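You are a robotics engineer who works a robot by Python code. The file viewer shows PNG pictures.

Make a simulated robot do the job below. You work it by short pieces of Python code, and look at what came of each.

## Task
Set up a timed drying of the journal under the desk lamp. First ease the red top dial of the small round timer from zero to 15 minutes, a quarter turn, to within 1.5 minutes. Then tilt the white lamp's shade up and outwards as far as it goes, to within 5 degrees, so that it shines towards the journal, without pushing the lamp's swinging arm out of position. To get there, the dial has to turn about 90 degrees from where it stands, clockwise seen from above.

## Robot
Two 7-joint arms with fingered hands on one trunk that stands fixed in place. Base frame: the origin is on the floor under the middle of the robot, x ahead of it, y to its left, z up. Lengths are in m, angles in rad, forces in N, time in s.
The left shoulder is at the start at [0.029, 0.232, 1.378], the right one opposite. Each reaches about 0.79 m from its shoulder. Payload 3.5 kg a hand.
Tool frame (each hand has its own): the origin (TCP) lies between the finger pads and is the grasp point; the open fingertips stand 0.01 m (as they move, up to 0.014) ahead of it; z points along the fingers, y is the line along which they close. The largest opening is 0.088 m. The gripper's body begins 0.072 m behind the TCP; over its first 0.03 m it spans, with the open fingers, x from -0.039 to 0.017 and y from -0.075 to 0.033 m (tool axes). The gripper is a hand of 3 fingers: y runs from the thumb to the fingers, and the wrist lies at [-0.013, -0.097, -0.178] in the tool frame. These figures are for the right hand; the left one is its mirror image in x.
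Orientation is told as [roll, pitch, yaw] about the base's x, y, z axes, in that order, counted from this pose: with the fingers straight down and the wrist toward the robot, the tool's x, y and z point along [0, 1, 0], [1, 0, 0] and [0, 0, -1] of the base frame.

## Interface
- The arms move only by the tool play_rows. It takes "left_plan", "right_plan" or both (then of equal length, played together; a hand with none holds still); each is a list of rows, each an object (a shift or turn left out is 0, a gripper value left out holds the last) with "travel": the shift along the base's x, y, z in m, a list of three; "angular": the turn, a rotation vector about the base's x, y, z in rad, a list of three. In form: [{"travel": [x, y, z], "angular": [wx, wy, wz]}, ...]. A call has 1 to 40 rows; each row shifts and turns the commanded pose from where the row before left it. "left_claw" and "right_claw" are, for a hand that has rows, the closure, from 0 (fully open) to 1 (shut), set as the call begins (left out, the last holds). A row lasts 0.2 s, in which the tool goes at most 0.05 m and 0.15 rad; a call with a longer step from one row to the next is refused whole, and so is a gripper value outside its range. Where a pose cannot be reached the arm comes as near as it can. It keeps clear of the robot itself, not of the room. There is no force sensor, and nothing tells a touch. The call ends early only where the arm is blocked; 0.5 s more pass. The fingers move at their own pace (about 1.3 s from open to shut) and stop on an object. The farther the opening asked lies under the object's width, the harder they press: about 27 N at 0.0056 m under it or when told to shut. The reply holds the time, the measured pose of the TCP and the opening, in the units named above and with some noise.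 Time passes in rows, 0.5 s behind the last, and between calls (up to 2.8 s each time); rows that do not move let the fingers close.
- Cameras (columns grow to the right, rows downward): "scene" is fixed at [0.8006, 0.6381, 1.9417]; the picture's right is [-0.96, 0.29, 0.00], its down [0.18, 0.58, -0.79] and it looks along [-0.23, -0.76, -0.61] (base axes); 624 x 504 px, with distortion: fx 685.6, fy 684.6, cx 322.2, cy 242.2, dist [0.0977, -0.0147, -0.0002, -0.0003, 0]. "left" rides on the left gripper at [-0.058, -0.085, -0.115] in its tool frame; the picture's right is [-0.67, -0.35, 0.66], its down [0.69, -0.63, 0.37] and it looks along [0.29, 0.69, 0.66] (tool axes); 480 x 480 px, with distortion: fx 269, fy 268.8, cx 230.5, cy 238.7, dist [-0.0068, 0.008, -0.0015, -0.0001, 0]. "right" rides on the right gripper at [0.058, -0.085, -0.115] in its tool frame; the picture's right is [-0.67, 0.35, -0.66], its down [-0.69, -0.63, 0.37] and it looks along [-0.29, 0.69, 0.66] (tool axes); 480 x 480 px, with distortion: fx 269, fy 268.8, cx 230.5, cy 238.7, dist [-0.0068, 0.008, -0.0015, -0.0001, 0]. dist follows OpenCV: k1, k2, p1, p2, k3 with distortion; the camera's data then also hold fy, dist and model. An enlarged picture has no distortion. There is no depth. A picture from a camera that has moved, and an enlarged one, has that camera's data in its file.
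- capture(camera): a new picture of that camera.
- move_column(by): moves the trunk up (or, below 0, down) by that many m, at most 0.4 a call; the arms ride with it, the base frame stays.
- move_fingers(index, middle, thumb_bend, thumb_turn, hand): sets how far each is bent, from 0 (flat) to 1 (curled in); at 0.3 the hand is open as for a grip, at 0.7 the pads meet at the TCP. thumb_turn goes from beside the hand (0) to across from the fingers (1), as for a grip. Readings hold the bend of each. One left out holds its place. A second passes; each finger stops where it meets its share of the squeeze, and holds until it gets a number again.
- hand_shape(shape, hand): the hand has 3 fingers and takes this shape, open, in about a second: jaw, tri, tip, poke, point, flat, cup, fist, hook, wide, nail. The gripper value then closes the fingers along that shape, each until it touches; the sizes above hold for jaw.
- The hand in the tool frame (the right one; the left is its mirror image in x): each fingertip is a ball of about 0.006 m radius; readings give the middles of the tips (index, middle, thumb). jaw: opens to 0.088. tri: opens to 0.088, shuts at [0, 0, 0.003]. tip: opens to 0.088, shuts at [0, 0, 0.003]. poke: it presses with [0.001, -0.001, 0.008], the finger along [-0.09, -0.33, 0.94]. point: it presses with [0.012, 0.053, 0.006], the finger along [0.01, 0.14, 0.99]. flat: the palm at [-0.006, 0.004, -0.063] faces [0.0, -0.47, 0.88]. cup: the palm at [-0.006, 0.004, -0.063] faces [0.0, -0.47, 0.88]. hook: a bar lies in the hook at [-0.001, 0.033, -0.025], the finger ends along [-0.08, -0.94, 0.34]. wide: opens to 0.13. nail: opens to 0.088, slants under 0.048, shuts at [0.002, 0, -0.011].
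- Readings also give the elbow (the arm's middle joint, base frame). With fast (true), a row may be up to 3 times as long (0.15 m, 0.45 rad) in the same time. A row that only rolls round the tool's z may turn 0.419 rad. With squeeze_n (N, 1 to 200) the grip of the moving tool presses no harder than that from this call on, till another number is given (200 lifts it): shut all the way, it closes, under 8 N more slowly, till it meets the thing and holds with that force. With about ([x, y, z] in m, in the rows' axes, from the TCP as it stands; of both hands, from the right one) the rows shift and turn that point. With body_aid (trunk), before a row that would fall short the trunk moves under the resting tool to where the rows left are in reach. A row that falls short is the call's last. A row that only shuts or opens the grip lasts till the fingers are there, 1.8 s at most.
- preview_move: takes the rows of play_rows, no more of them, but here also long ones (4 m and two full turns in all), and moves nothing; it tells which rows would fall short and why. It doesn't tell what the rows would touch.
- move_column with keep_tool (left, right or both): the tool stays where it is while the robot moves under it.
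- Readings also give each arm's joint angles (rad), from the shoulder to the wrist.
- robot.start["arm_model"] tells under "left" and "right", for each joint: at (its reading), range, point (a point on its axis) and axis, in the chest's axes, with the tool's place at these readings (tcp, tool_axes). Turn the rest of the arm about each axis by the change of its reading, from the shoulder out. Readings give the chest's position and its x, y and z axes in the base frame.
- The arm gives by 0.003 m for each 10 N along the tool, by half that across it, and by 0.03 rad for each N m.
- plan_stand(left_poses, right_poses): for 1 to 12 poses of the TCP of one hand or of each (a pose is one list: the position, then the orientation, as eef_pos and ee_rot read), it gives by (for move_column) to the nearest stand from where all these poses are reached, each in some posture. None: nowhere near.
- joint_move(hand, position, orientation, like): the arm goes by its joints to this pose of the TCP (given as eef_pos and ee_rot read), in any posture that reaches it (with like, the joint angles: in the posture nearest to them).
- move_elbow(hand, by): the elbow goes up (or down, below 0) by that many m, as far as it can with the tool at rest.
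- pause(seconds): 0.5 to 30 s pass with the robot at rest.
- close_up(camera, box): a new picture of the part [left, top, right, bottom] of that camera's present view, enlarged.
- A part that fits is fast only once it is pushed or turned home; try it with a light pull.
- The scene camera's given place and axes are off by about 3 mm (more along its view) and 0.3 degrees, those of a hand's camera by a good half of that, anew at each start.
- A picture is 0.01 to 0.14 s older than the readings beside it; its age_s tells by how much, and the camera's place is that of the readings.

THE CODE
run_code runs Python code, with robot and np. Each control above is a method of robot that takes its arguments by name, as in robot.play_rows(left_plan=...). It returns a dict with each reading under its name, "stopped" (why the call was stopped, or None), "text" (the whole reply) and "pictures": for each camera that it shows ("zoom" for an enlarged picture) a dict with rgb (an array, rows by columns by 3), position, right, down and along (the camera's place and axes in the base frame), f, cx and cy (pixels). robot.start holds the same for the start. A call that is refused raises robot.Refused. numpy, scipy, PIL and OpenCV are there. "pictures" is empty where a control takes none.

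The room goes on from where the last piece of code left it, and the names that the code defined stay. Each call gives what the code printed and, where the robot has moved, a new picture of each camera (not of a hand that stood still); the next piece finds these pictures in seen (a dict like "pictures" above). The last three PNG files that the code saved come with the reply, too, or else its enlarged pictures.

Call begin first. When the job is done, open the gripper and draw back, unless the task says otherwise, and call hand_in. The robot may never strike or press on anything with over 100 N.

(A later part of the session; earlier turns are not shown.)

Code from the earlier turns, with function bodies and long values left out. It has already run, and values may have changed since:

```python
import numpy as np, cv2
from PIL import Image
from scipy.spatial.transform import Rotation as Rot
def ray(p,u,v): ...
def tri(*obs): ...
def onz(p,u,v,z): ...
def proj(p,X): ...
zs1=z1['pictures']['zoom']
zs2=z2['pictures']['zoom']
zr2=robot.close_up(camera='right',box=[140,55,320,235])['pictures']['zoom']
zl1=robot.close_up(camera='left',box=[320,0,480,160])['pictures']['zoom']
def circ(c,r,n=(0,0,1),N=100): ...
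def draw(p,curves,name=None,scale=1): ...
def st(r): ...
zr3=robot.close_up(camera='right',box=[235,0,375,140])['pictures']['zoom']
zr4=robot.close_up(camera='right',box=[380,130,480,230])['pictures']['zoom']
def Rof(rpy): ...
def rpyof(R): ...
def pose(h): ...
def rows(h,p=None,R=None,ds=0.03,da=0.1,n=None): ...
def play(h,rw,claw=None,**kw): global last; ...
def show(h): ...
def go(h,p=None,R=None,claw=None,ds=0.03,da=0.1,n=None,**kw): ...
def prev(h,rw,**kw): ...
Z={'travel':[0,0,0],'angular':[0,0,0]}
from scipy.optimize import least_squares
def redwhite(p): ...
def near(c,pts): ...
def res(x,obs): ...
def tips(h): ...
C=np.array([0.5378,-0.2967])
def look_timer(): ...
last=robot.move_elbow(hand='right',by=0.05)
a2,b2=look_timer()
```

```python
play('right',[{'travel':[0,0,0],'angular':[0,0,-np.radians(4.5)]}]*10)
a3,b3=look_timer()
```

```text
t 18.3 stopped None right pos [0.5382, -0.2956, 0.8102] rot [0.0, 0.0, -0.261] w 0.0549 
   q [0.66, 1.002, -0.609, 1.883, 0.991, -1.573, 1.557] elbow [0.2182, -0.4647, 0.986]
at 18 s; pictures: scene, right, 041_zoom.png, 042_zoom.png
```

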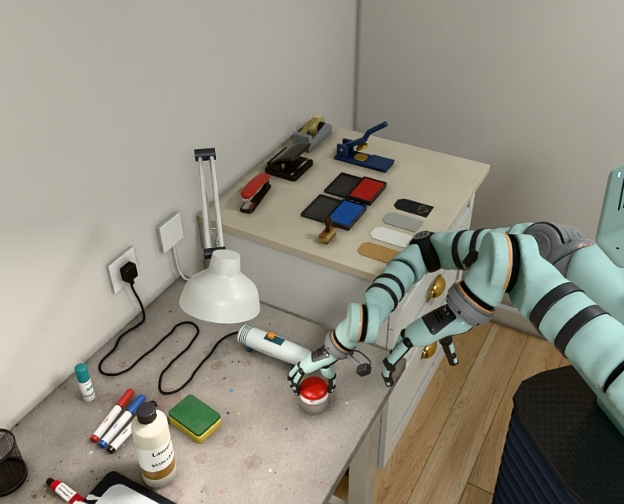

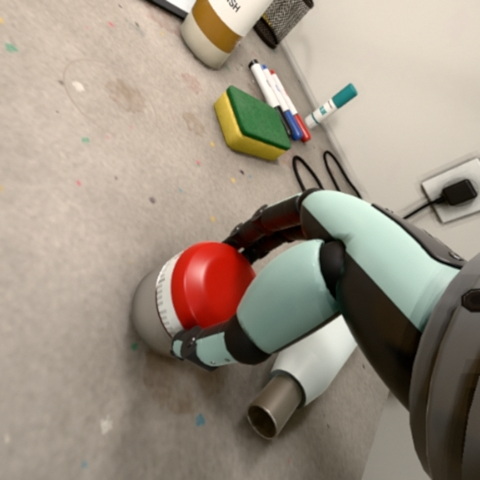

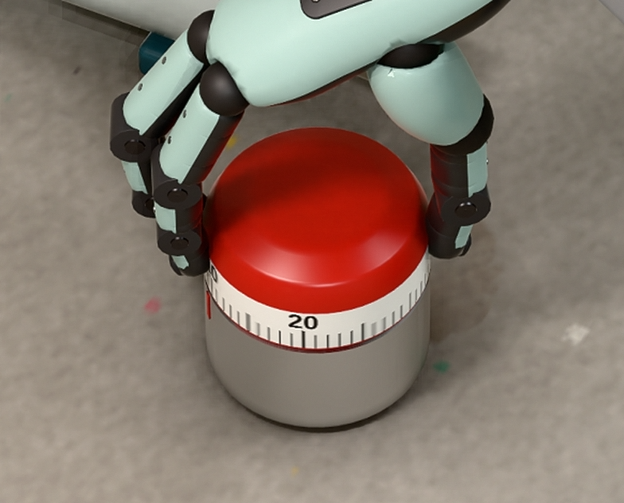

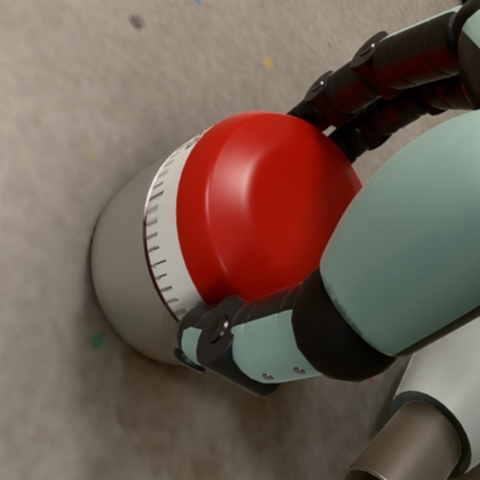

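```python
play('right',[{'travel':[0,0,0],'angular':[0,0,-np.radians(3.75)]}]*4)
if last['right_elbow'][2]<0.965:
    last=robot.move_elbow(hand='right',by=0.03);show('right')
play('right',[{'travel':[0,0,0],'angular':[0,0,-np.radians(3.1)]}]*5)
a4,b4=look_timer()
```

```text
t 19.4 stopped None right pos [0.5377, -0.2958, 0.81] rot [0.0, -0.001, -0.526] w 0.0541 
   q [0.684, 0.913, -0.606, 1.868, 1.002, -1.857, 1.894] elbow [0.2312, -0.4466, 0.9679]
t 20.6 stopped None right pos [0.5391, -0.2957, 0.8105] rot [-0.004, -0.001, -0.794] w 0.0541 
   q [0.724, 0.81, -0.595, 1.812, 1.08, -2.157, 2.232] elbow [0.2421, -0.4204, 0.955]
at 21 s; pictures: scene, right, 046_zoom.png, 047_zoom.png
```

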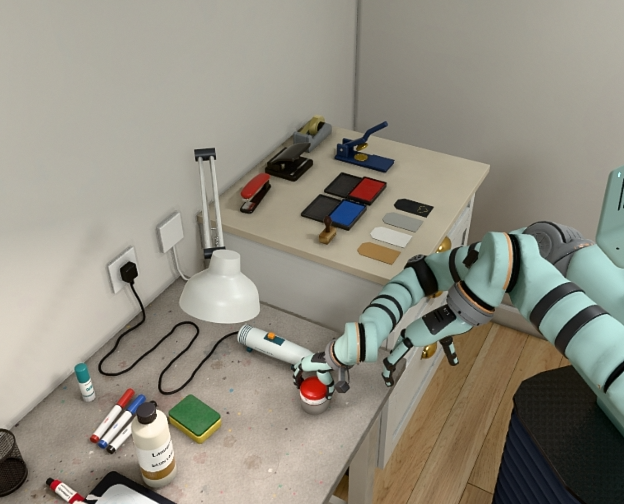

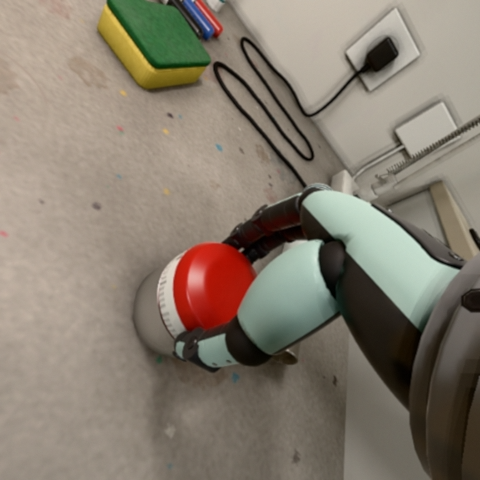

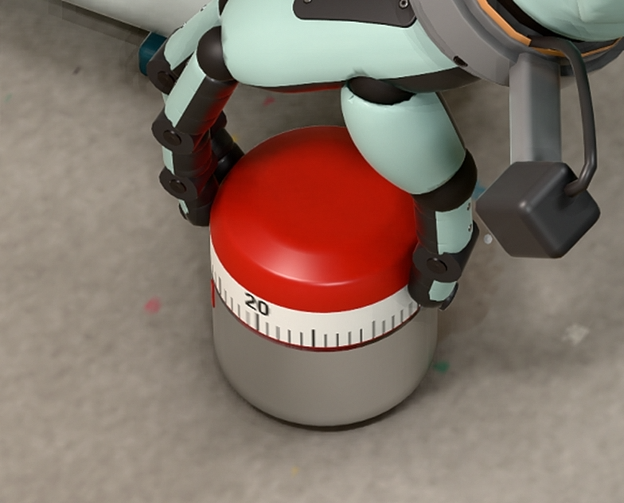

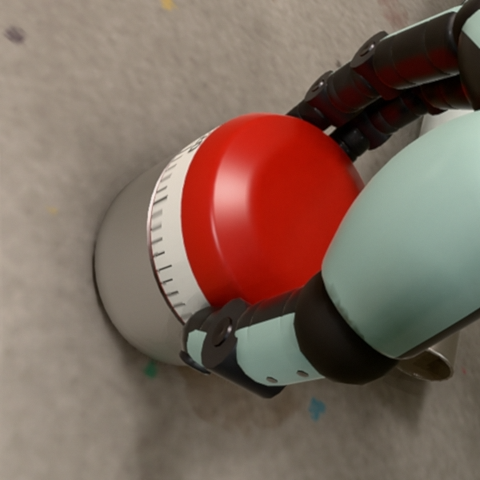

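```python
def crop(p,box,s):
    return cv2.resize(p['rgb'][box[1]:box[3],box[0]:box[2]],None,fx=s,fy=s,interpolation=cv2.INTER_CUBIC)
im=np.hstack([crop(a,(190,240,330,380),3) for a in (a2,a3,a4)])
im0=cv2.resize(zs1['rgb'][255:364,200:309],(420,420),interpolation=cv2.INTER_CUBIC)
Image.fromarray(np.hstack([im0,im])).save('a.png')
```

```text
at 21 s; pictures: a.png
```

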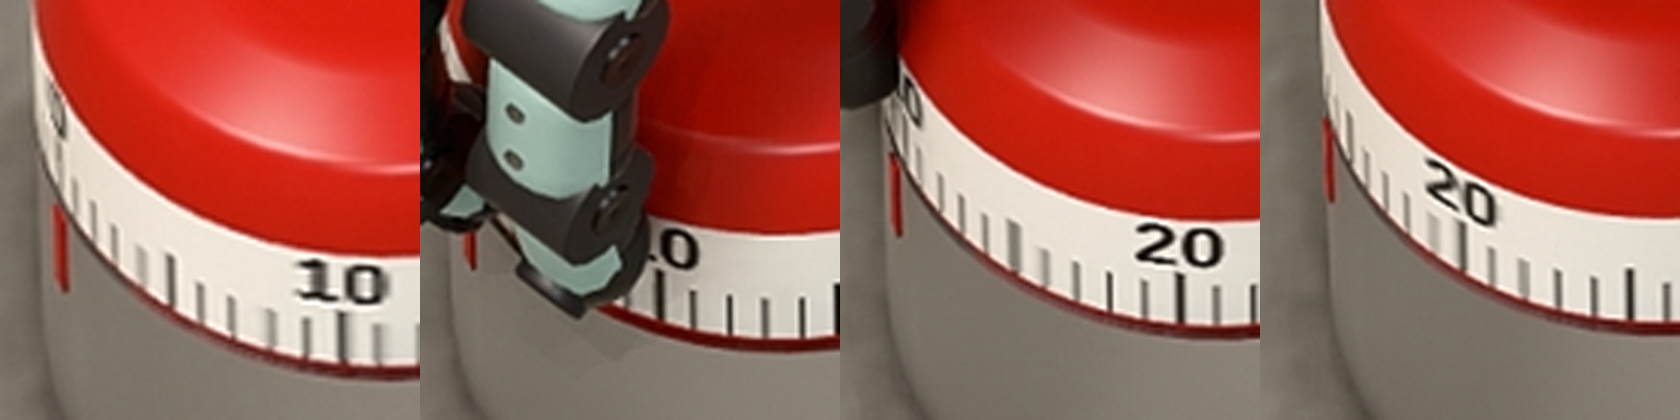

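```python
def fit_timer(p,zrw,rad=None,guess=(0.536,-0.291)):
    # points on red/white boundary, camera-facing side
    cs=redwhite(p);a=p['rgb'].astype(float);pts=[]
    cen=cs.mean(0)
    for q in cs:
        d=(q-cen)/np.linalg.norm(q-cen);o=np.round(q+4*d).astype(int)
        if 0<=o[0]<a.shape[1] and 0<=o[1]<a.shape[0]:
            px=a[o[1],o[0]]
            if px.min()>165 and px.max()-px.min()<30: pts.append(q+0.5*d)
    P=np.array([onz(p,u,v,zrw)[:2] for u,v in pts])
    if rad is None:
        f=least_squares(lambda x:np.hypot(*(P-x[:2]).T)-x[2],[*guess,0.031],loss='soft_l1',f_scale=0.0003)
        return f.x,len(pts)
    f=least_squares(lambda x:np.hypot(*(P-x[:2]).T)-rad,[*guess],loss='soft_l1',f_scale=0.0003)
    return np.r_[f.x,rad],len(pts)
def unwrap(p,cc,zrw,a0=-25,a1=125,ppd=8):
    th=np.radians(np.arange(a0,a1,1/ppd));zs=np.linspace(zrw+0.003,zrw-0.030,140)
    T,ZZ=np.meshgrid(th,zs)
    X=np.stack([cc[0]+cc[2]*np.cos(T),cc[1]+cc[2]*np.sin(T),ZZ],-1).reshape(-1,3)
    q=proj(p,X).reshape(*T.shape,2).astype(np.float32)
    im=cv2.remap(p['rgb'],q[...,0],q[...,1],cv2.INTER_CUBIC)
    for d in range(int(np.ceil(a0/10)*10),a1,10):
        x=int((d-a0)*ppd);cv2.line(im,(x,130),(x,139),(0,0,255),1);cv2.putText(im,str(d),(x+2,138),0,0.35,(0,0,255),1)
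    return im
ims=[]
for p in (zs1,a3,a4):
    print(fit_timer(p,0.799))
    cc,n=fit_timer(p,0.799,0.0315);print(cc,n)
    ims.append(unwrap(p,cc,0.799))
Image.fromarray(np.vstack(ims)).save('a.png')
```

```text
(array([ 0.5358, -0.2939,  0.0312]), 155)
[ 0.5357 -0.2942  0.0315] 155
(array([ 0.5347, -0.2952,  0.0312]), 178)
[ 0.5346 -0.2955  0.0315] 178
(array([ 0.5325, -0.2951,  0.0313]), 167)
[ 0.5324 -0.2952  0.0315] 167
at 21 s; pictures: a.png
```

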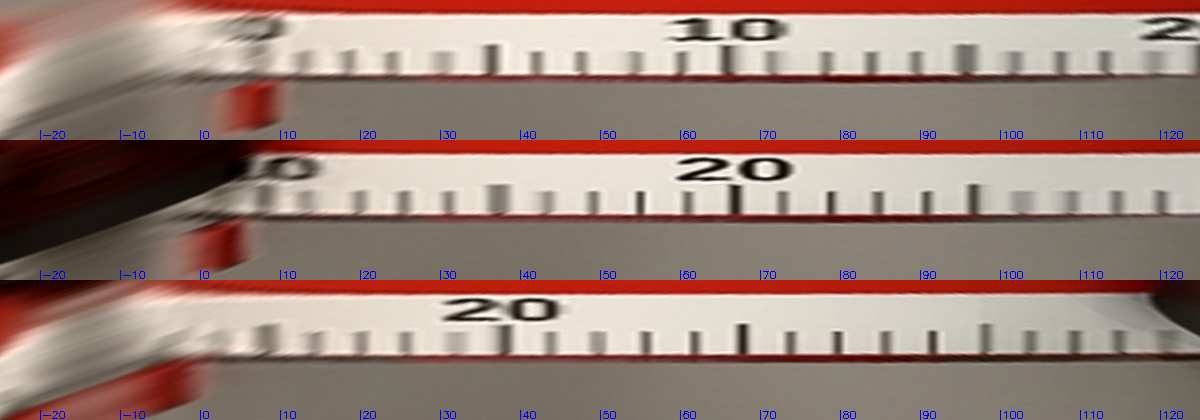

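```python
play('right',[{'travel':[0.0003,0,-0.0007],'angular':[0,0,0]}]*3)
play('right',[{'travel':[0,0,0],'angular':[0,0,-np.radians(2)]}]*6)
a5,b5=look_timer()
cc,n=fit_timer(a5,0.799,0.0313);print(cc,n)
Image.fromarray(np.vstack([ims[0],ims[2],unwrap(a5,cc,0.799)])).save('a.png')
Image.fromarray(a5['rgb']).save('b.png')
```

```text
t 21.3 stopped None right pos [0.5395, -0.2959, 0.81] rot [-0.005, -0.002, -0.793] w 0.0541 
   q [0.724, 0.81, -0.597, 1.805, 1.072, -2.149, 2.224] elbow [0.244, -0.4235, 0.957]
t 22.8 stopped None right pos [0.5384, -0.2952, 0.8092] rot [-0.003, -0.006, -1.005] w 0.0546 
   q [0.74, 0.703, -0.546, 1.733, 1.141, -2.395, 2.48] elbow [0.2541, -0.3965, 0.9384]
[ 0.5327 -0.2949  0.0313] 163
at 23 s; pictures: scene, right, a.png, b.png
```

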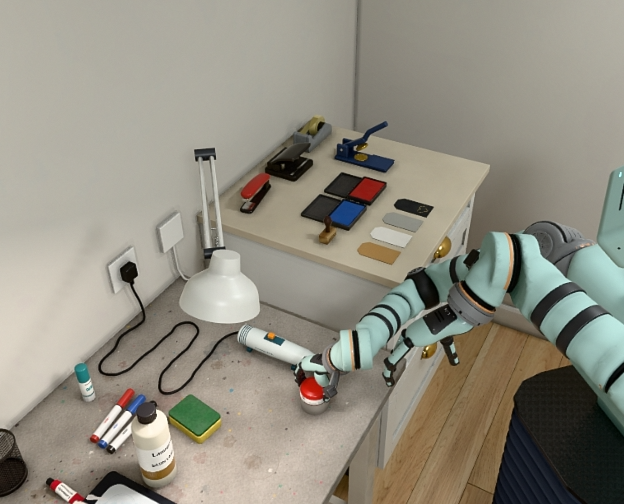

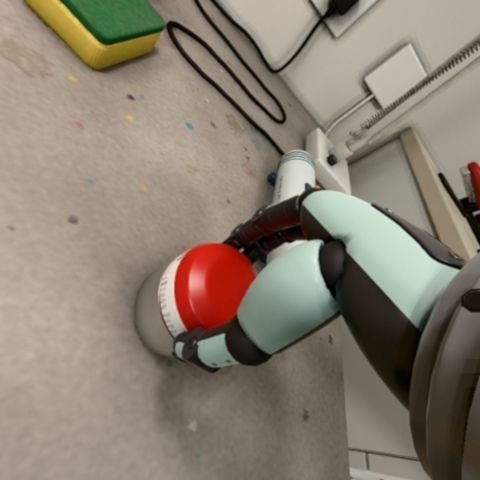

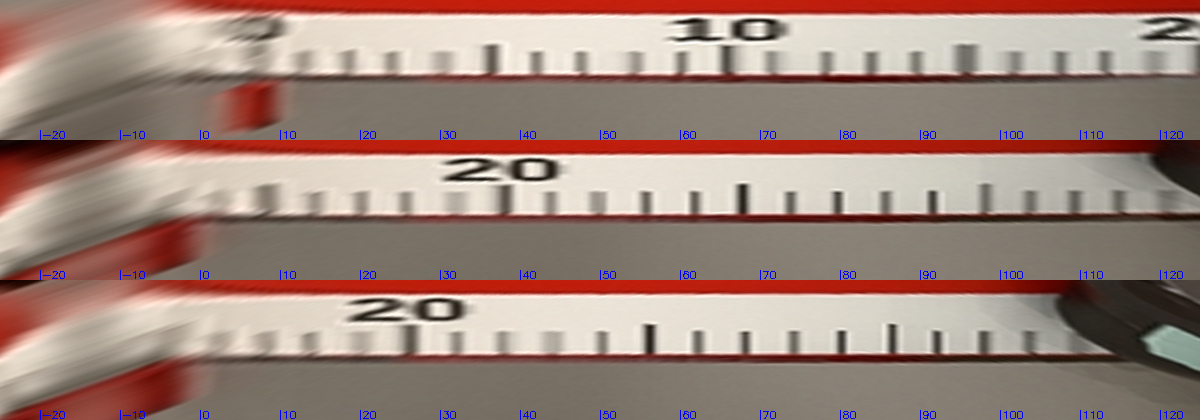

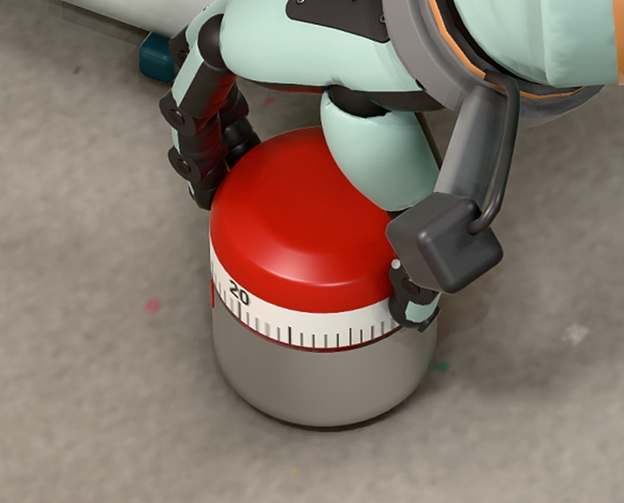

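```python
play('right',[{'travel':[0,0,0.001],'angular':[0,0,0]}]*2)
play('right',[Z]*3,claw=0.0)
play('right',[{'travel':[0,0,0.015],'angular':[0,0,0]}]*5)
go('right',[0.53,-0.295,0.91],Rof([0,0,0.0]),da=0.14)
a6=robot.close_up(camera='scene',box=[278,360,348,425])['pictures']['zoom']
cc,n=fit_timer(a6,0.799,0.0313);print(cc,n)
Image.fromarray(np.vstack([ims[0],unwrap(a6,cc,0.799)])).save('a.png')
Image.fromarray(a6['rgb']).save('b.png')
```

```text
t 23.3 stopped None right pos [0.538, -0.2954, 0.8097] rot [-0.003, -0.004, -1.005] w 0.0546 
   q [0.738, 0.705, -0.543, 1.738, 1.147, -2.402, 2.485] elbow [0.2514, -0.3983, 0.9385]
t 25.1 stopped None right pos [0.539, -0.2967, 0.8093] rot [-0.005, -0.005, -1.006] w 0.0869 
   q [0.737, 0.705, -0.545, 1.738, 1.143, -2.398, 2.485] elbow [0.2525, -0.3966, 0.9406]
t 26.5 stopped None right pos [0.5387, -0.295, 0.8823] rot [-0.001, -0.009, -1.005] w 0.0869 
   q [0.843, 0.766, -0.494, 1.836, 1.573, -2.791, 2.777] elbow [0.2737, -0.4078, 0.972]
t 28.6 stopped None right pos [0.5293, -0.2962, 0.9131] rot [-0.003, 0.009, 0.0] w 0.0869 
   q [0.656, 1.0, -0.267, 1.997, 1.346, -1.796, 1.236] elbow [0.218, -0.4712, 0.9886]
[ 0.5327 -0.2949  0.0313] 207
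at 29 s; pictures: scene, right, a.png, b.png
```

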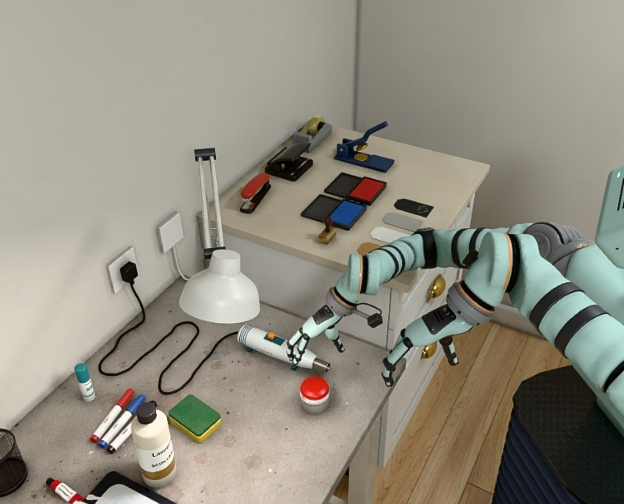

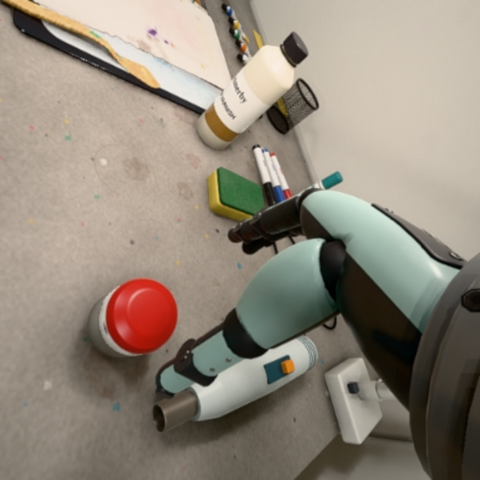

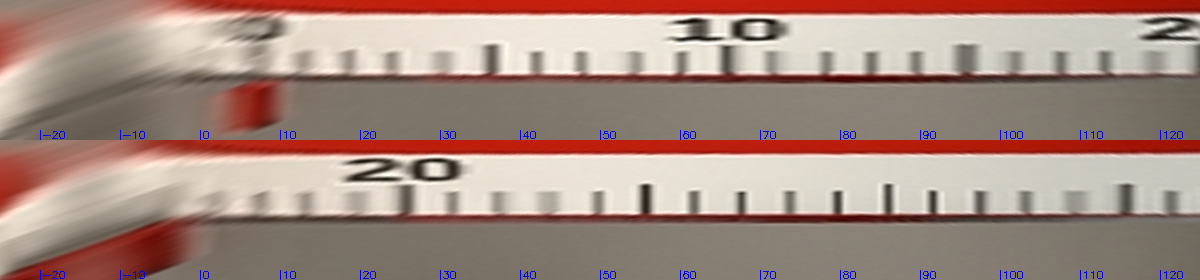

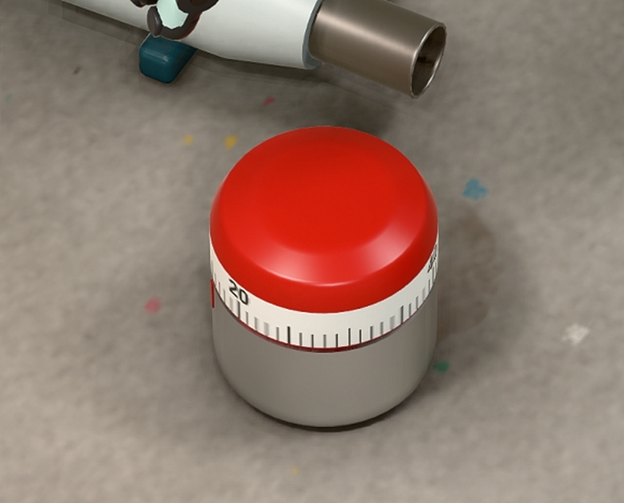

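```python
go('right',[0.38,-0.32,1.02],Rof([0,0,0.0]))
last=robot.move_column(by=0.2);show('right');show('left');print(last['chest position'],last['chest axes'])
```

```text
t 30.5 stopped None right pos [0.3787, -0.3183, 1.0195] rot [0.0, -0.001, 0.0] w 0.0869 
   q [0.243, 1.41, 0.34, 2.48, 1.88, -1.904, 1.51] elbow [0.1121, -0.5346, 1.085]
t 33.5 stopped None right pos [0.3834, -0.3192, 1.2192] rot [-0.002, -0.002, 0.0] w 0.0869 
   q [0.597, 1.717, -0.394, 2.34, 1.684, -1.393, 1.375] elbow [0.078, -0.5308, 1.3918]
t 33.5 stopped None left pos [0.476, 0.0407, 1.4082] rot [-0.001, -0.005, 0.0] w 0.0877 
   q [2.204, 0.852, -1.527, 1.602, 2.149, -1.66, 1.728] elbow [0.2464, 0.3096, 1.5565]
[-0.0249, -0.0017, 1.3307] [[1.0, 0.0, -0.0098], [0.0, 1.0, 0.0012], [0.0098, -0.0012, 1.0]]
at 34 s; pictures: scene, right, left
```

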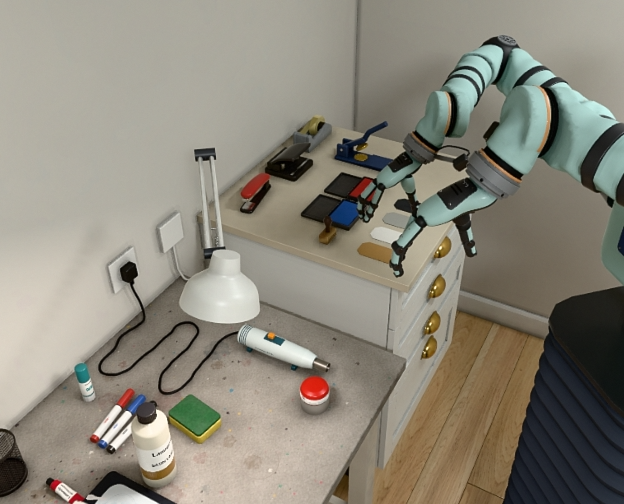

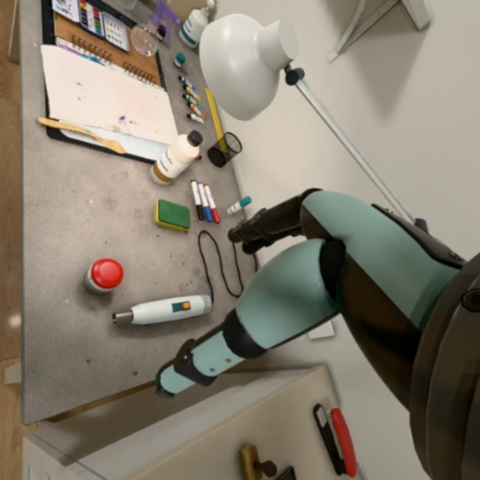

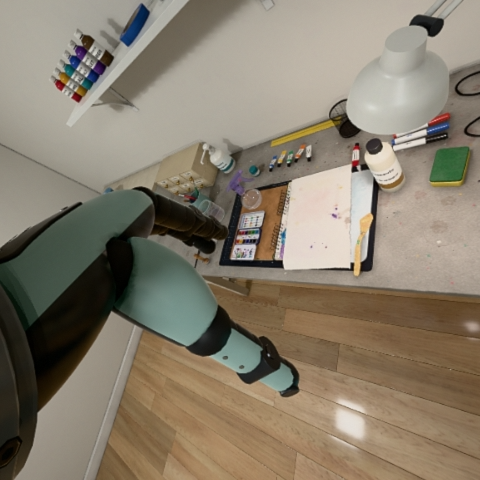

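```python
S3=dict(seen)
L1=robot.close_up(camera='right',box=[190,0,330,140])['pictures']['zoom']
L2=robot.close_up(camera='left',box=[335,0,475,140])['pictures']['zoom']
go('right',[0.50,-0.36,1.17],Rof([0,-0.6,0.0]))
S4=dict(right=robot.capture(camera='right')['pictures']['right'])
Image.fromarray(L1['rgb']).save('a.png');Image.fromarray(L2['rgb']).save('b.png')
```

```text
t 35.2 stopped None right pos [0.4981, -0.3602, 1.1688] rot [0.001, -0.595, 0.006] w 0.0869 
   q [0.227, 1.381, -0.342, 2.138, 0.49, -0.862, 1.433] elbow [0.0764, -0.5313, 1.2703]
at 35 s; pictures: scene, right, a.png, b.png
```

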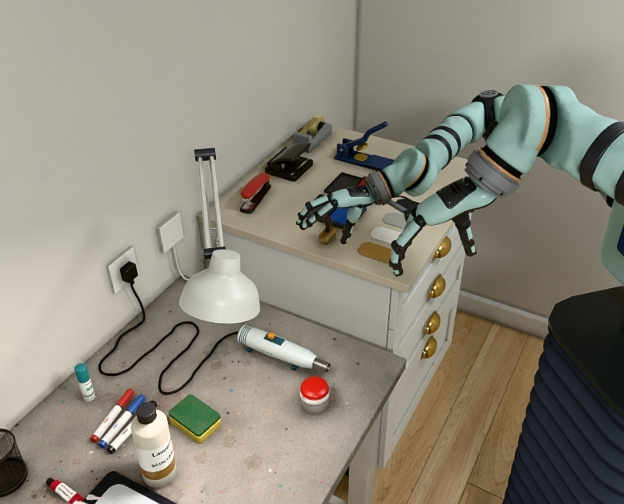

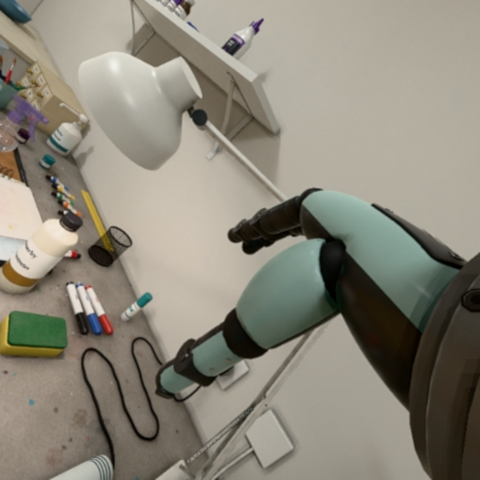

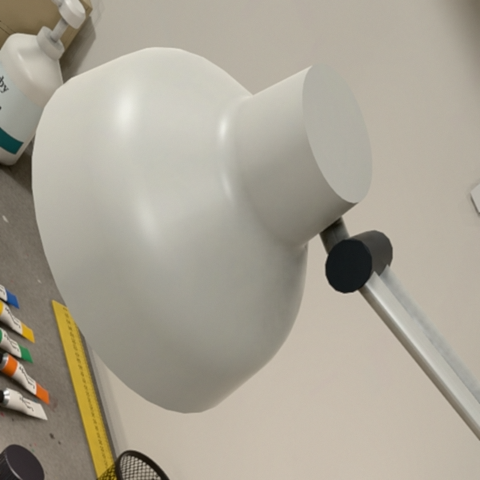

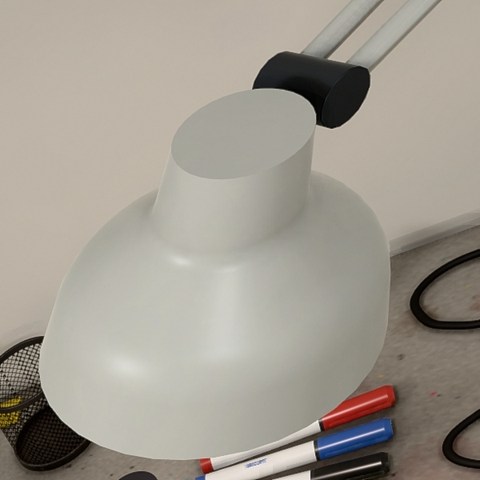

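```python
L3=robot.close_up(camera='right',box=[70,25,230,185])['pictures']['zoom']
L3b=robot.close_up(camera='right',box=[165,80,245,160])['pictures']['zoom']
L3c=robot.close_up(camera='right',box=[140,320,300,480])['pictures']['zoom']
print('hinge near face',tri((L1,348,266),(L2,346,96),(zr2,222,174),(zl1,350,127),(zr3,353,10)))
print('shade top',tri((L1,337,135),(L2,243,134),(zr2,206,106),(zl1,265,157)))
```

```text
hinge near face (array([ 0.7017, -0.2711,  1.2318]), [0.0006358615906334699, 0.0007586732430448838, 0.0007309164583474292, 0.0011916920314957336, 0.0020071337709443742])
shade top (array([ 0.7045, -0.2354,  1.2521]), [0.0006572331755451593, 0.000835315365110324, 0.0009460443560129274, 0.0004727081300676889])
at 35 s; pictures: 068_zoom.png, 069_zoom.png, 070_zoom.png
```

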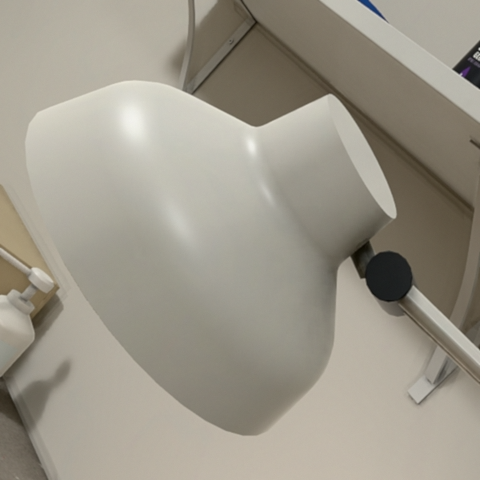

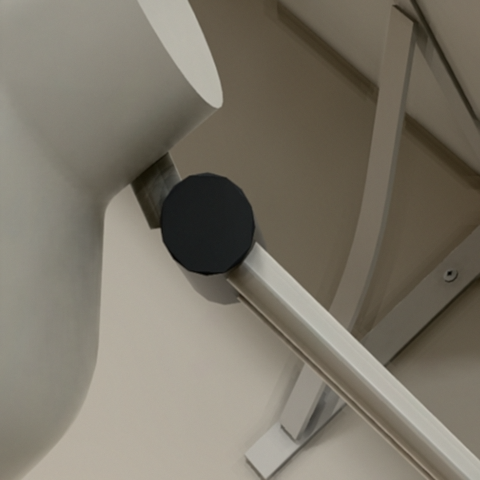

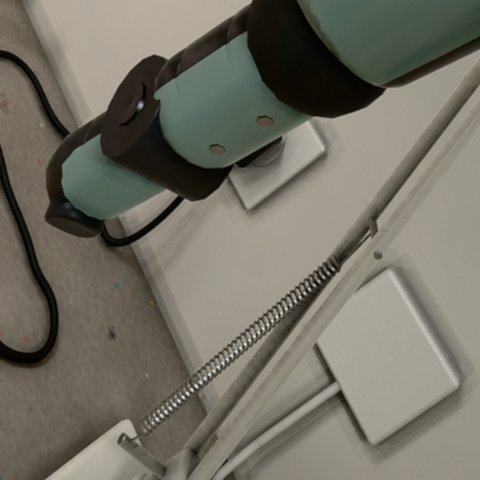

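```python
Hn,e=tri((L1,348,266),(L2,346,96),(zr2,222,174),(zl1,350,127),(L3b,208,223));print(Hn,e)
Tc,e=tri((L1,337,135),(L2,243,134),(zr2,206,106),(zl1,265,157),(L3,362,156));print(Tc,e)
known=[(zs1,(129,494),[0.6071,-0.254,0.761]),(zs1,(405,360),[0.5064,-0.2811,0.760]),(zs1,(303,222),[0.5372,-0.2966,0.8234]),(zs2,(326,298),Tc)]
def adj(p,x):
    q=dict(p);Rm=Rot.from_rotvec(x[:3]).as_matrix()
    for k in ('right','down','along'): q[k]=Rm@p[k]
    q['position']=p['position']+x[3:];return q
def rs(x):
    o=[]
    for p,uv,X in known:
        q=adj(p,x);oo,r=ray(q,*uv);o+=list(np.cross(np.array(X)-oo,r)/0.001)
    return np.r_[o,x[:3]/0.005,x[3:]/0.003]
fx=least_squares(rs,np.zeros(6));SX=fx.x;print(SX,fx.fun)
sc=lambda p:adj(p,SX)
print('elbow near face',tri((sc(zs2),300,56),(zr4,427,238)))
print('hinge near face chk',proj(sc(zs2),Hn))
print('elbow ends z', )
```

```text
[ 0.7008 -0.2706  1.2323] [0.0005016410161896347, 0.0009242000364030405, 0.0011456549002940436, 0.0010888930922240778, 0.0017024330586702086]
[ 0.7031 -0.2351  1.2533] [0.00044281547808211876, 0.0011538180366537012, 0.0016102221351533268, 0.0005425283135963545, 0.0016523238699082804]
[-0.0043  0.0117  0.0108  0.0039 -0.0011 -0.0029] [ 1.1885 -1.7373  1.1152 -0.2591  0.6516 -0.442   0.1268 -0.2253  0.1582
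 -1.2484  1.3123 -1.4853 -0.8649  2.3364  2.161   1.2895 -0.3545 -0.9759]
elbow near face (array([ 0.6654, -0.5571,  1.2578]), [0.0008735464657862387, 0.0008735464657862255])
hinge near face chk [[320.0385 292.918 ]]
elbow ends z
at 35 s; pictures: none, as the robot has not moved
```

```python
def cdist(p,pts,c,n,r):
    q=proj(p,circ(c,r,n,400))
    return np.array([np.min(np.linalg.norm(q-np.array(x),axis=1)) for x in pts])/p['f']*np.linalg.norm(c-p['position'])
topo=[(L1,[(311,66),(303,100),(310,150),(330,186),(355,203),(369,190),(372,160),(360,115),(335,78)]),
(L2,[(171,155),(185,120),(220,97),(262,89),(300,95),(316,114),(305,145),(270,170),(225,179),(185,173)]),
(L3,[(330,95),(333,125),(360,180),(393,217),(395,200),(370,150),(345,108)]),
(sc(zs2),[(294,296),(325,286),(358,300),(330,310)])]
rimo=[(L2,[(40,370),(55,412),(100,445),(180,460),(260,448),(330,413),(375,360)]),
(L1,[(35,135),(33,190),(50,270),(90,350),(140,398),(190,412)]),
(L3,[(27,135),(27,180),(60,275),(120,350),(190,412),(245,435)]),
(sc(zs2),[(214,415),(240,446),(310,462),(370,457),(405,430)])]
def shade(x):
    n=np.array([x[3],x[4],-1]);n/=np.linalg.norm(n);return x[:3],n,x[5],x[6],x[7]
def rs2(x):
    T,n,rt,Ls,rr=shade(x)
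    return np.concatenate([cdist(p,q,T,n,rt) for p,q in topo]+[cdist(p,q,T+Ls*n,n,rr) for p,q in rimo])
f=least_squares(rs2,[*Tc,0.1,0.1,0.023,0.10,0.07],diff_step=1e-3,x_scale=[.01,.01,.01,.1,.1,.01,.01,.01]);print(f.x,np.sqrt((f.fun**2).mean()))
T0,n0,rt,Ls,rr=shade(f.x);print(T0,n0,rt,Ls,rr)
ims_=[draw(p,[circ(T0,rt,n0),circ(T0+Ls*n0,rr,n0),Hn[None]]) for p in (L1,L2,L3)]+[draw(sc(zs2),[circ(T0,rt,n0),circ(T0+Ls*n0,rr,n0),Hn[None]])[20:500,80:560]]
Image.fromarray(np.vstack([np.hstack(ims_[:2]),np.hstack(ims_[2:])])).save('a.png')
```

```text
[ 0.7029 -0.2348  1.2537  0.2576  0.2748  0.0223  0.0912  0.0659] 0.0016578080461343862
[ 0.7029 -0.2348  1.2537] [ 0.2411  0.2572 -0.9358] 0.0222938768120638 0.09120905146082803 0.0658900378455697
at 35 s; pictures: a.png
```

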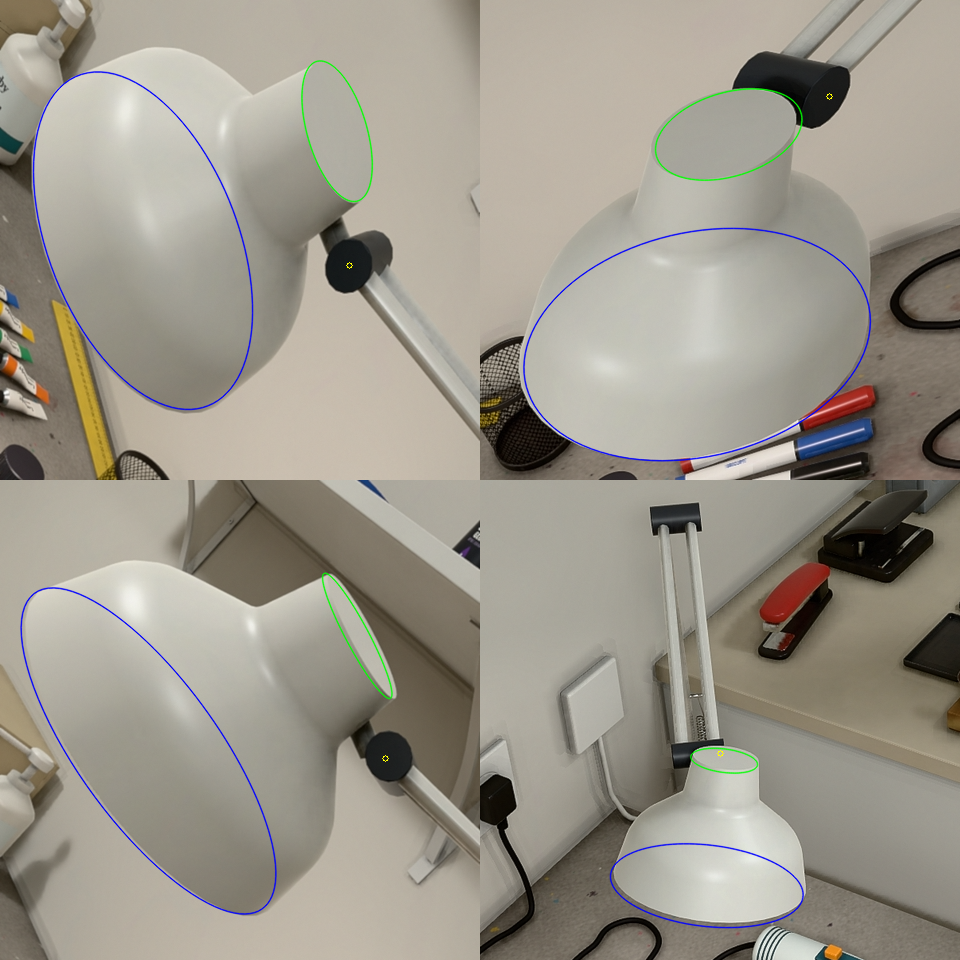

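```python
go('right',[0.52,-0.40,1.33],Rof([0,-0.4,0.2]))
go('right',[0.62,-0.42,1.36],Rof([0,-0.3,0.5]))
def zoom_at(h,X,half):
    p=robot.capture(camera=h)['pictures'][h]
    u,v=proj(p,X)[0];H,W=p['rgb'].shape[:2]
    u=min(max(u,half),W-half);v=min(max(v,half),H-half)
    return robot.close_up(camera=h,box=[int(u-half),int(v-half),int(u+half),int(v+half)])['pictures']['zoom']
L4=zoom_at('right',[0.712,-0.26,1.235],40)
L4b=zoom_at('right',[0.72,-0.23,1.21],85)
```

```text
t 37.0 stopped None right pos [0.5183, -0.4011, 1.3321] rot [0.007, -0.401, 0.194] w 0.0869 
   q [0.812, 1.672, -0.506, 1.787, 1.759, -0.895, 0.538] elbow [0.101, -0.5263, 1.3905]
t 38.4 stopped None right pos [0.6233, -0.42, 1.3591] rot [0.0, -0.3, 0.498] w 0.0869 
   q [1.318, 1.14, -0.565, 0.86, 2.1, -1.475, -0.115] elbow [0.2442, -0.448, 1.3773]
at 38 s; pictures: scene, right, 074_zoom.png, 076_zoom.png
```

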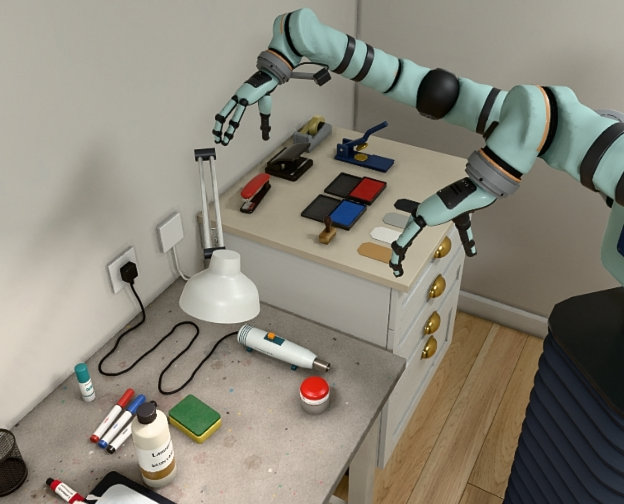

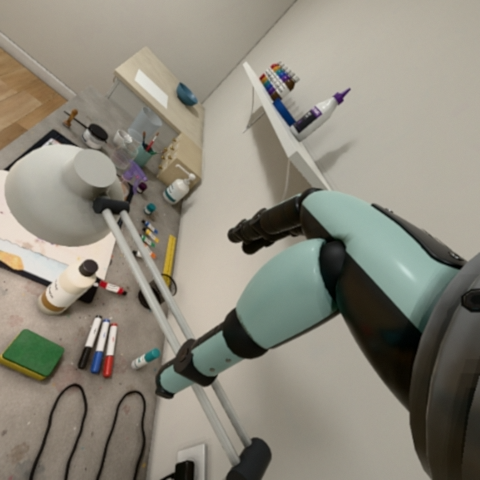

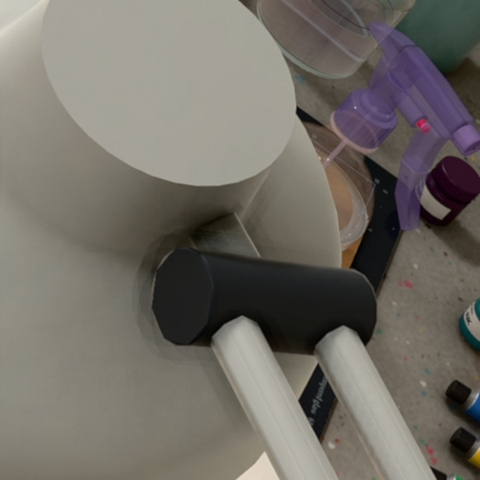

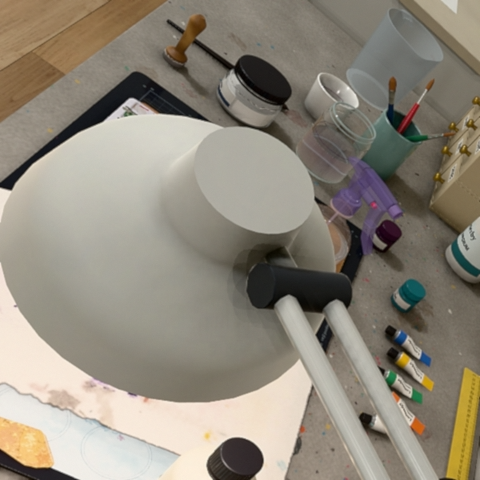

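```python
S5=dict(seen)
L4c=zoom_at('right',[0.685,-0.557,1.258],40)
print('Hn',tri((L1,348,266),(L2,346,96),(L3b,208,223),(L4,183,297)))
def big(p,box,s=5):
    im=cv2.resize(p['rgb'][box[1]:box[3],box[0]:box[2]],None,fx=s,fy=s,interpolation=cv2.INTER_CUBIC).astype(float)
    return (255*(im/255)**0.6).astype(np.uint8)
Image.fromarray(np.vstack([np.hstack([big(L1,(295,190,405,300)),cv2.resize(big(L3b,(100,120,290,310)),(550,550))]),np.hstack([cv2.resize(big(L4,(130,150,390,410)),(550,550)),big(zr2,(180,110,290,220))])])).save('a.png')
Image.fromarray(L4c['rgb']).save('b.png')
```

```text
Hn (array([ 0.6984, -0.2701,  1.2329]), [0.0005445871299325857, 0.0023569174977338884, 0.0014915164014214798, 0.0023142765020310275])
at 38 s; pictures: a.png, b.png
```

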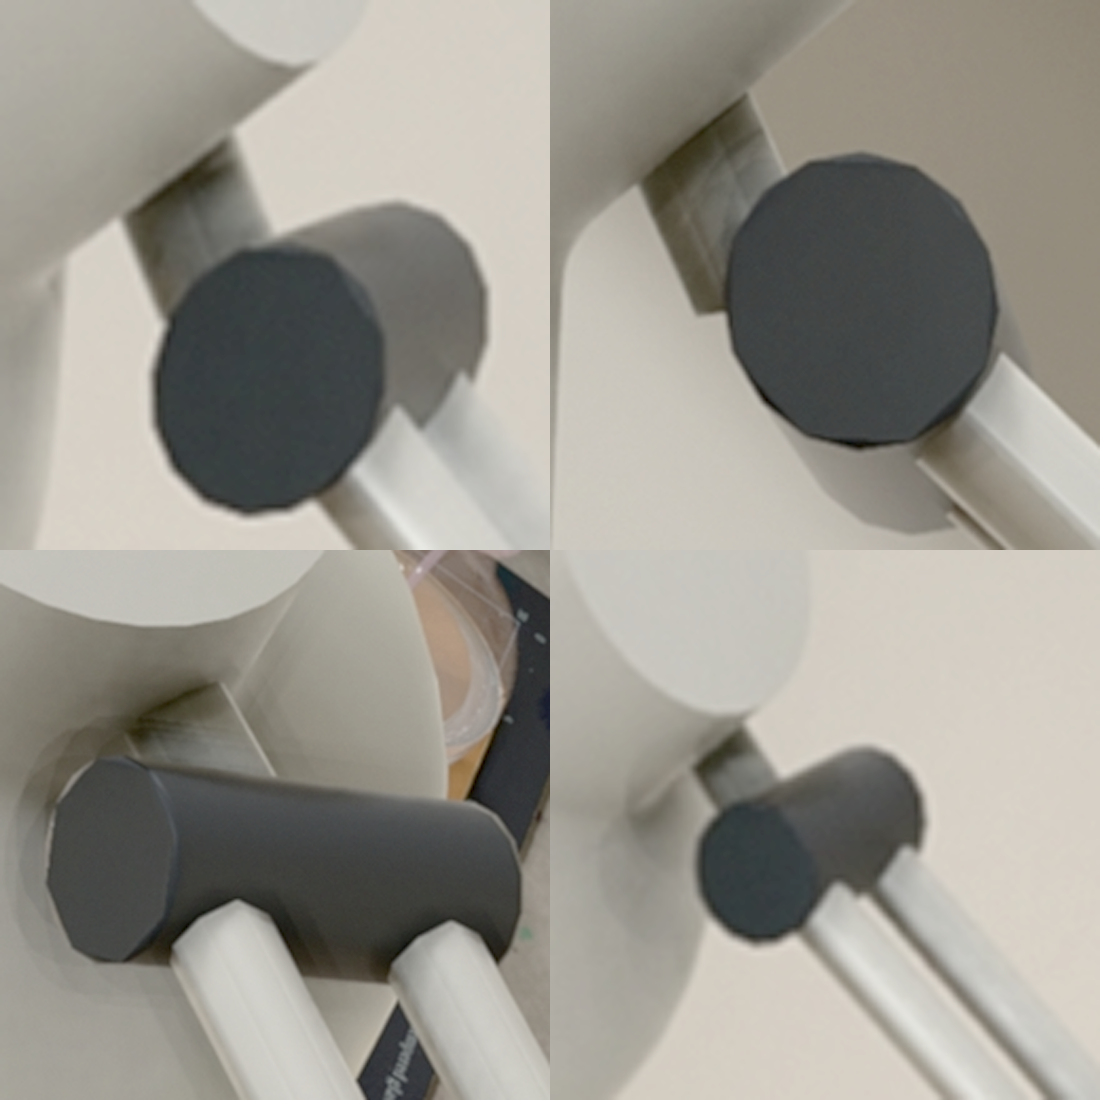

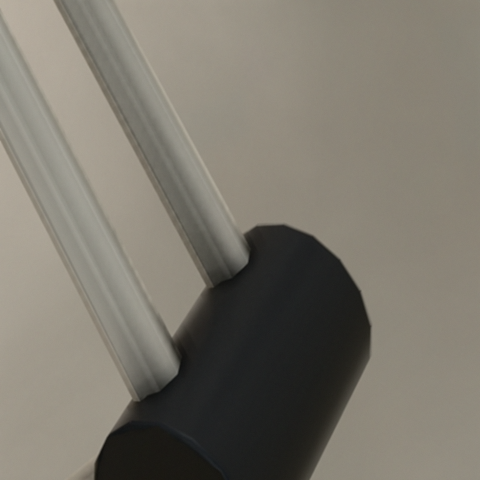

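```python
az=np.radians(83.7);FW=np.array([np.cos(az),np.sin(az),0]);AX=np.array([np.sin(az),-np.cos(az),0]);UP=np.array([0,0,1.])
Hn=np.array([0.6995,-0.2703,1.2326]);HB=Hn+0.0175*AX
M=np.array([AX,FW,UP])
rim=circ(T0+Ls*n0,0.0665,n0,37);loc=(rim-HB)@M.T
for l in loc: print(l, round(float(np.hypot(l[1],l[2])),4), round(float(np.degrees(np.arctan2(l[2],l[1]))),1))
go('right',[0.47,-0.38,1.33],Rof([0,-0.5,0.1]))
last=robot.move_column(by=-0.10,keep_tool='left');show('right');show('left')
last=robot.hand_shape(shape='point',hand='right');print(last['right_fingertips'],last['right_bend'])
```

```text
[ 0.0084 -0.0023 -0.0818] 0.0818 -91.6
[-0.0029 -0.0019 -0.0842] 0.0843 -91.3
[-0.0141  0.0005 -0.0861] 0.0861 -89.7
[-0.0248  0.0047 -0.0872] 0.0873 -86.9
[-0.0348  0.0106 -0.0877] 0.0883 -83.1
[-0.0436  0.0181 -0.0874] 0.0893 -78.3
[-0.0511  0.0269 -0.0865] 0.0905 -72.7
[-0.057   0.0367 -0.0848] 0.0924 -66.6
[-0.0611  0.0473 -0.0826] 0.0952 -60.2
[-0.0634  0.0584 -0.0797] 0.0988 -53.8
[-0.0636  0.0695 -0.0765] 0.1033 -47.7
[-0.0619  0.0803 -0.0728] 0.1084 -42.2
[-0.0583  0.0906 -0.0689] 0.1138 -37.2
[-0.0529  0.1    -0.0648] 0.1192 -32.9
[-0.0458  0.1083 -0.0607] 0.1241 -29.3
[-0.0373  0.1151 -0.0568] 0.1283 -26.3
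[-0.0276  0.1202 -0.053 ] 0.1314 -23.8
[-0.0171  0.1236 -0.0496] 0.1332 -21.9
[-0.006   0.1251 -0.0467] 0.1335 -20.4
[ 0.0053  0.1247 -0.0442] 0.1323 -19.5
[ 0.0165  0.1223 -0.0424] 0.1295 -19.1
[ 0.0273  0.1181 -0.0413] 0.1251 -19.3
[ 0.0372  0.1122 -0.0408] 0.1193 -20.0
[ 0.0461  0.1047 -0.0411] 0.1124 -21.4
[ 0.0536  0.0959 -0.042 ] 0.1047 -23.7
[ 0.0595  0.086  -0.0436] 0.0965 -26.9
[ 0.0636  0.0754 -0.0459] 0.0883 -31.3
[ 0.0658  0.0644 -0.0487] 0.0808 -37.1
[ 0.0661  0.0533 -0.052 ] 0.0745 -44.3
[ 0.0644  0.0424 -0.0557] 0.07 -52.7
[ 0.0608  0.0321 -0.0596] 0.0677 -61.7
[ 0.0553  0.0227 -0.0637] 0.0676 -70.3
[ 0.0483  0.0145 -0.0677] 0.0693 -77.9
[ 0.0398  0.0077 -0.0717] 0.0721 -83.9
[ 0.0301  0.0025 -0.0754] 0.0755 -88.1
[ 0.0195 -0.0008 -0.0789] 0.0789 -90.6
[ 0.0084 -0.0023 -0.0818] 0.0818 -91.6
t 40.8 stopped None right pos [0.467, -0.3783, 1.3342] rot [-0.004, -0.507, 0.098] w 0.0869 
   q [0.592, 1.998, -0.459, 2.119, 1.332, -0.581, 1.056] elbow [0.032, -0.5163, 1.4591]
t 43.0 stopped None right pos [0.4655, -0.3784, 1.2325] rot [-0.002, -0.507, 0.098] w 0.0869 
   q [0.576, 2.176, -0.49, 2.171, 1.222, -0.401, 1.173] elbow [0.0265, -0.4964, 1.3954]
t 43.0 stopped None left pos [0.4742, 0.0406, 1.4101] rot [0.004, -0.003, 0.0] w 0.0877 
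   q [2.405, 0.812, -1.487, 1.328, 2.384, -1.892, 1.639] elbow [0.24, 0.2879, 1.4847]
[[0.0118, 0.0529, 0.0014], [-0.0078, -0.0062, -0.0462], [0.0165, 0.0276, -0.0226]] [0.26, 0.98, 0.98, 0.59]
at 45 s; pictures: scene, right
```

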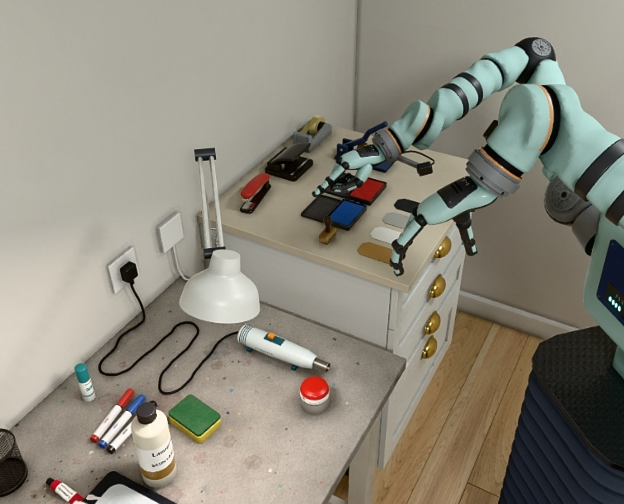

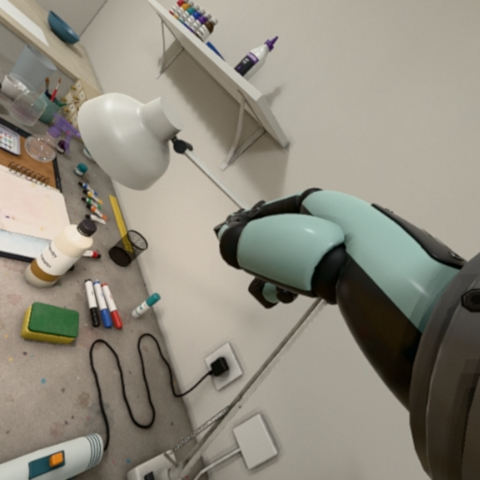

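```python
TIP=np.array([0.0118,0.0529,0.0014])
def fpose(lat,fwd,up,th=0,pitch=np.radians(3),roll=None):
    z=AX*np.cos(pitch)-UP*np.sin(pitch);y=UP*np.cos(pitch)+AX*np.sin(pitch);x=np.cross(y,z)
    R=np.array([x,y,z]).T;Q=Rot.from_rotvec(AX*th).as_matrix()
    Q2=Q if roll is None else Rot.from_rotvec(AX*roll).as_matrix()
    tip=HB+Q@(np.array([lat,fwd,up])@M);R=Q2@R
    return tip-R@TIP,R
def chain(h,poses,ds=0.03,da=0.1):
    p0,Ra=pose(h);out=[]
    for p,R in poses:
        d=p-p0;w=Rot.from_matrix(R@Ra.T).as_rotvec()
        n=max(1,int(np.ceil(max(np.linalg.norm(d)/ds,np.linalg.norm(w)/da))))
        out+=[{'travel':(d/n).tolist(),'angular':(w/n).tolist()} for _ in range(n)];p0,Ra=p,R
    return out
P=[fpose(-0.13,0.107,-0.10),fpose(-0.022,0.107,-0.10),fpose(-0.022,0.107,-0.072)]+[fpose(-0.022,0.107,-0.072,np.radians(t)) for t in (20,40,60,80,100)]
for p,R in P: print(p,rpyof(R),'wrist',p+R@[-0.013,-0.097,-0.178])
prev('right',chain('right',P,1,3))
print(robot.plan_stand(right_poses=[list(p)+list(rpyof(R)) for p,R in P])['text'])
print(last['chest position'])
```

```text
[ 0.594  -0.1629  1.0798] [ 0.     -1.5184 -0.11  ] wrist [ 0.4108 -0.1557  0.9923]
[ 0.7013 -0.1747  1.0798] [ 0.     -1.5184 -0.11  ] wrist [ 0.5182 -0.1676  0.9923]
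[ 0.7013 -0.1747  1.1078] [ 0.     -1.5184 -0.11  ] wrist [ 0.5182 -0.1676  1.0203]
[ 0.7054 -0.138   1.1479] [ 1.428  -1.218  -1.5287] wrist [ 0.5256 -0.1003  1.0612]
[ 0.7077 -0.1172  1.1982] [ 1.5085 -0.871  -1.5994] wrist [ 0.531  -0.0511  1.1228]
[ 0.708  -0.1146  1.2527] [ 1.5406 -0.5228 -1.6203] wrist [ 0.5338 -0.0257  1.1976]
[ 0.7062 -0.1308  1.3047] [ 1.5616 -0.1743 -1.6276] wrist [ 0.5337 -0.0273  1.2767]
[ 0.7026 -0.1637  1.348 ] [ 1.58    0.1743 -1.6276] wrist [ 0.5305 -0.0557  1.3504]
every row is in reach
right fingertips at the last pose, as now bent (base frame): [[0.703, -0.218, 1.349], [0.659, -0.154, 1.34], [0.68, -0.193, 1.357]]
by: -0.1
[-0.0091, -0.0015, 1.2318]
at 45 s; pictures: scene
```

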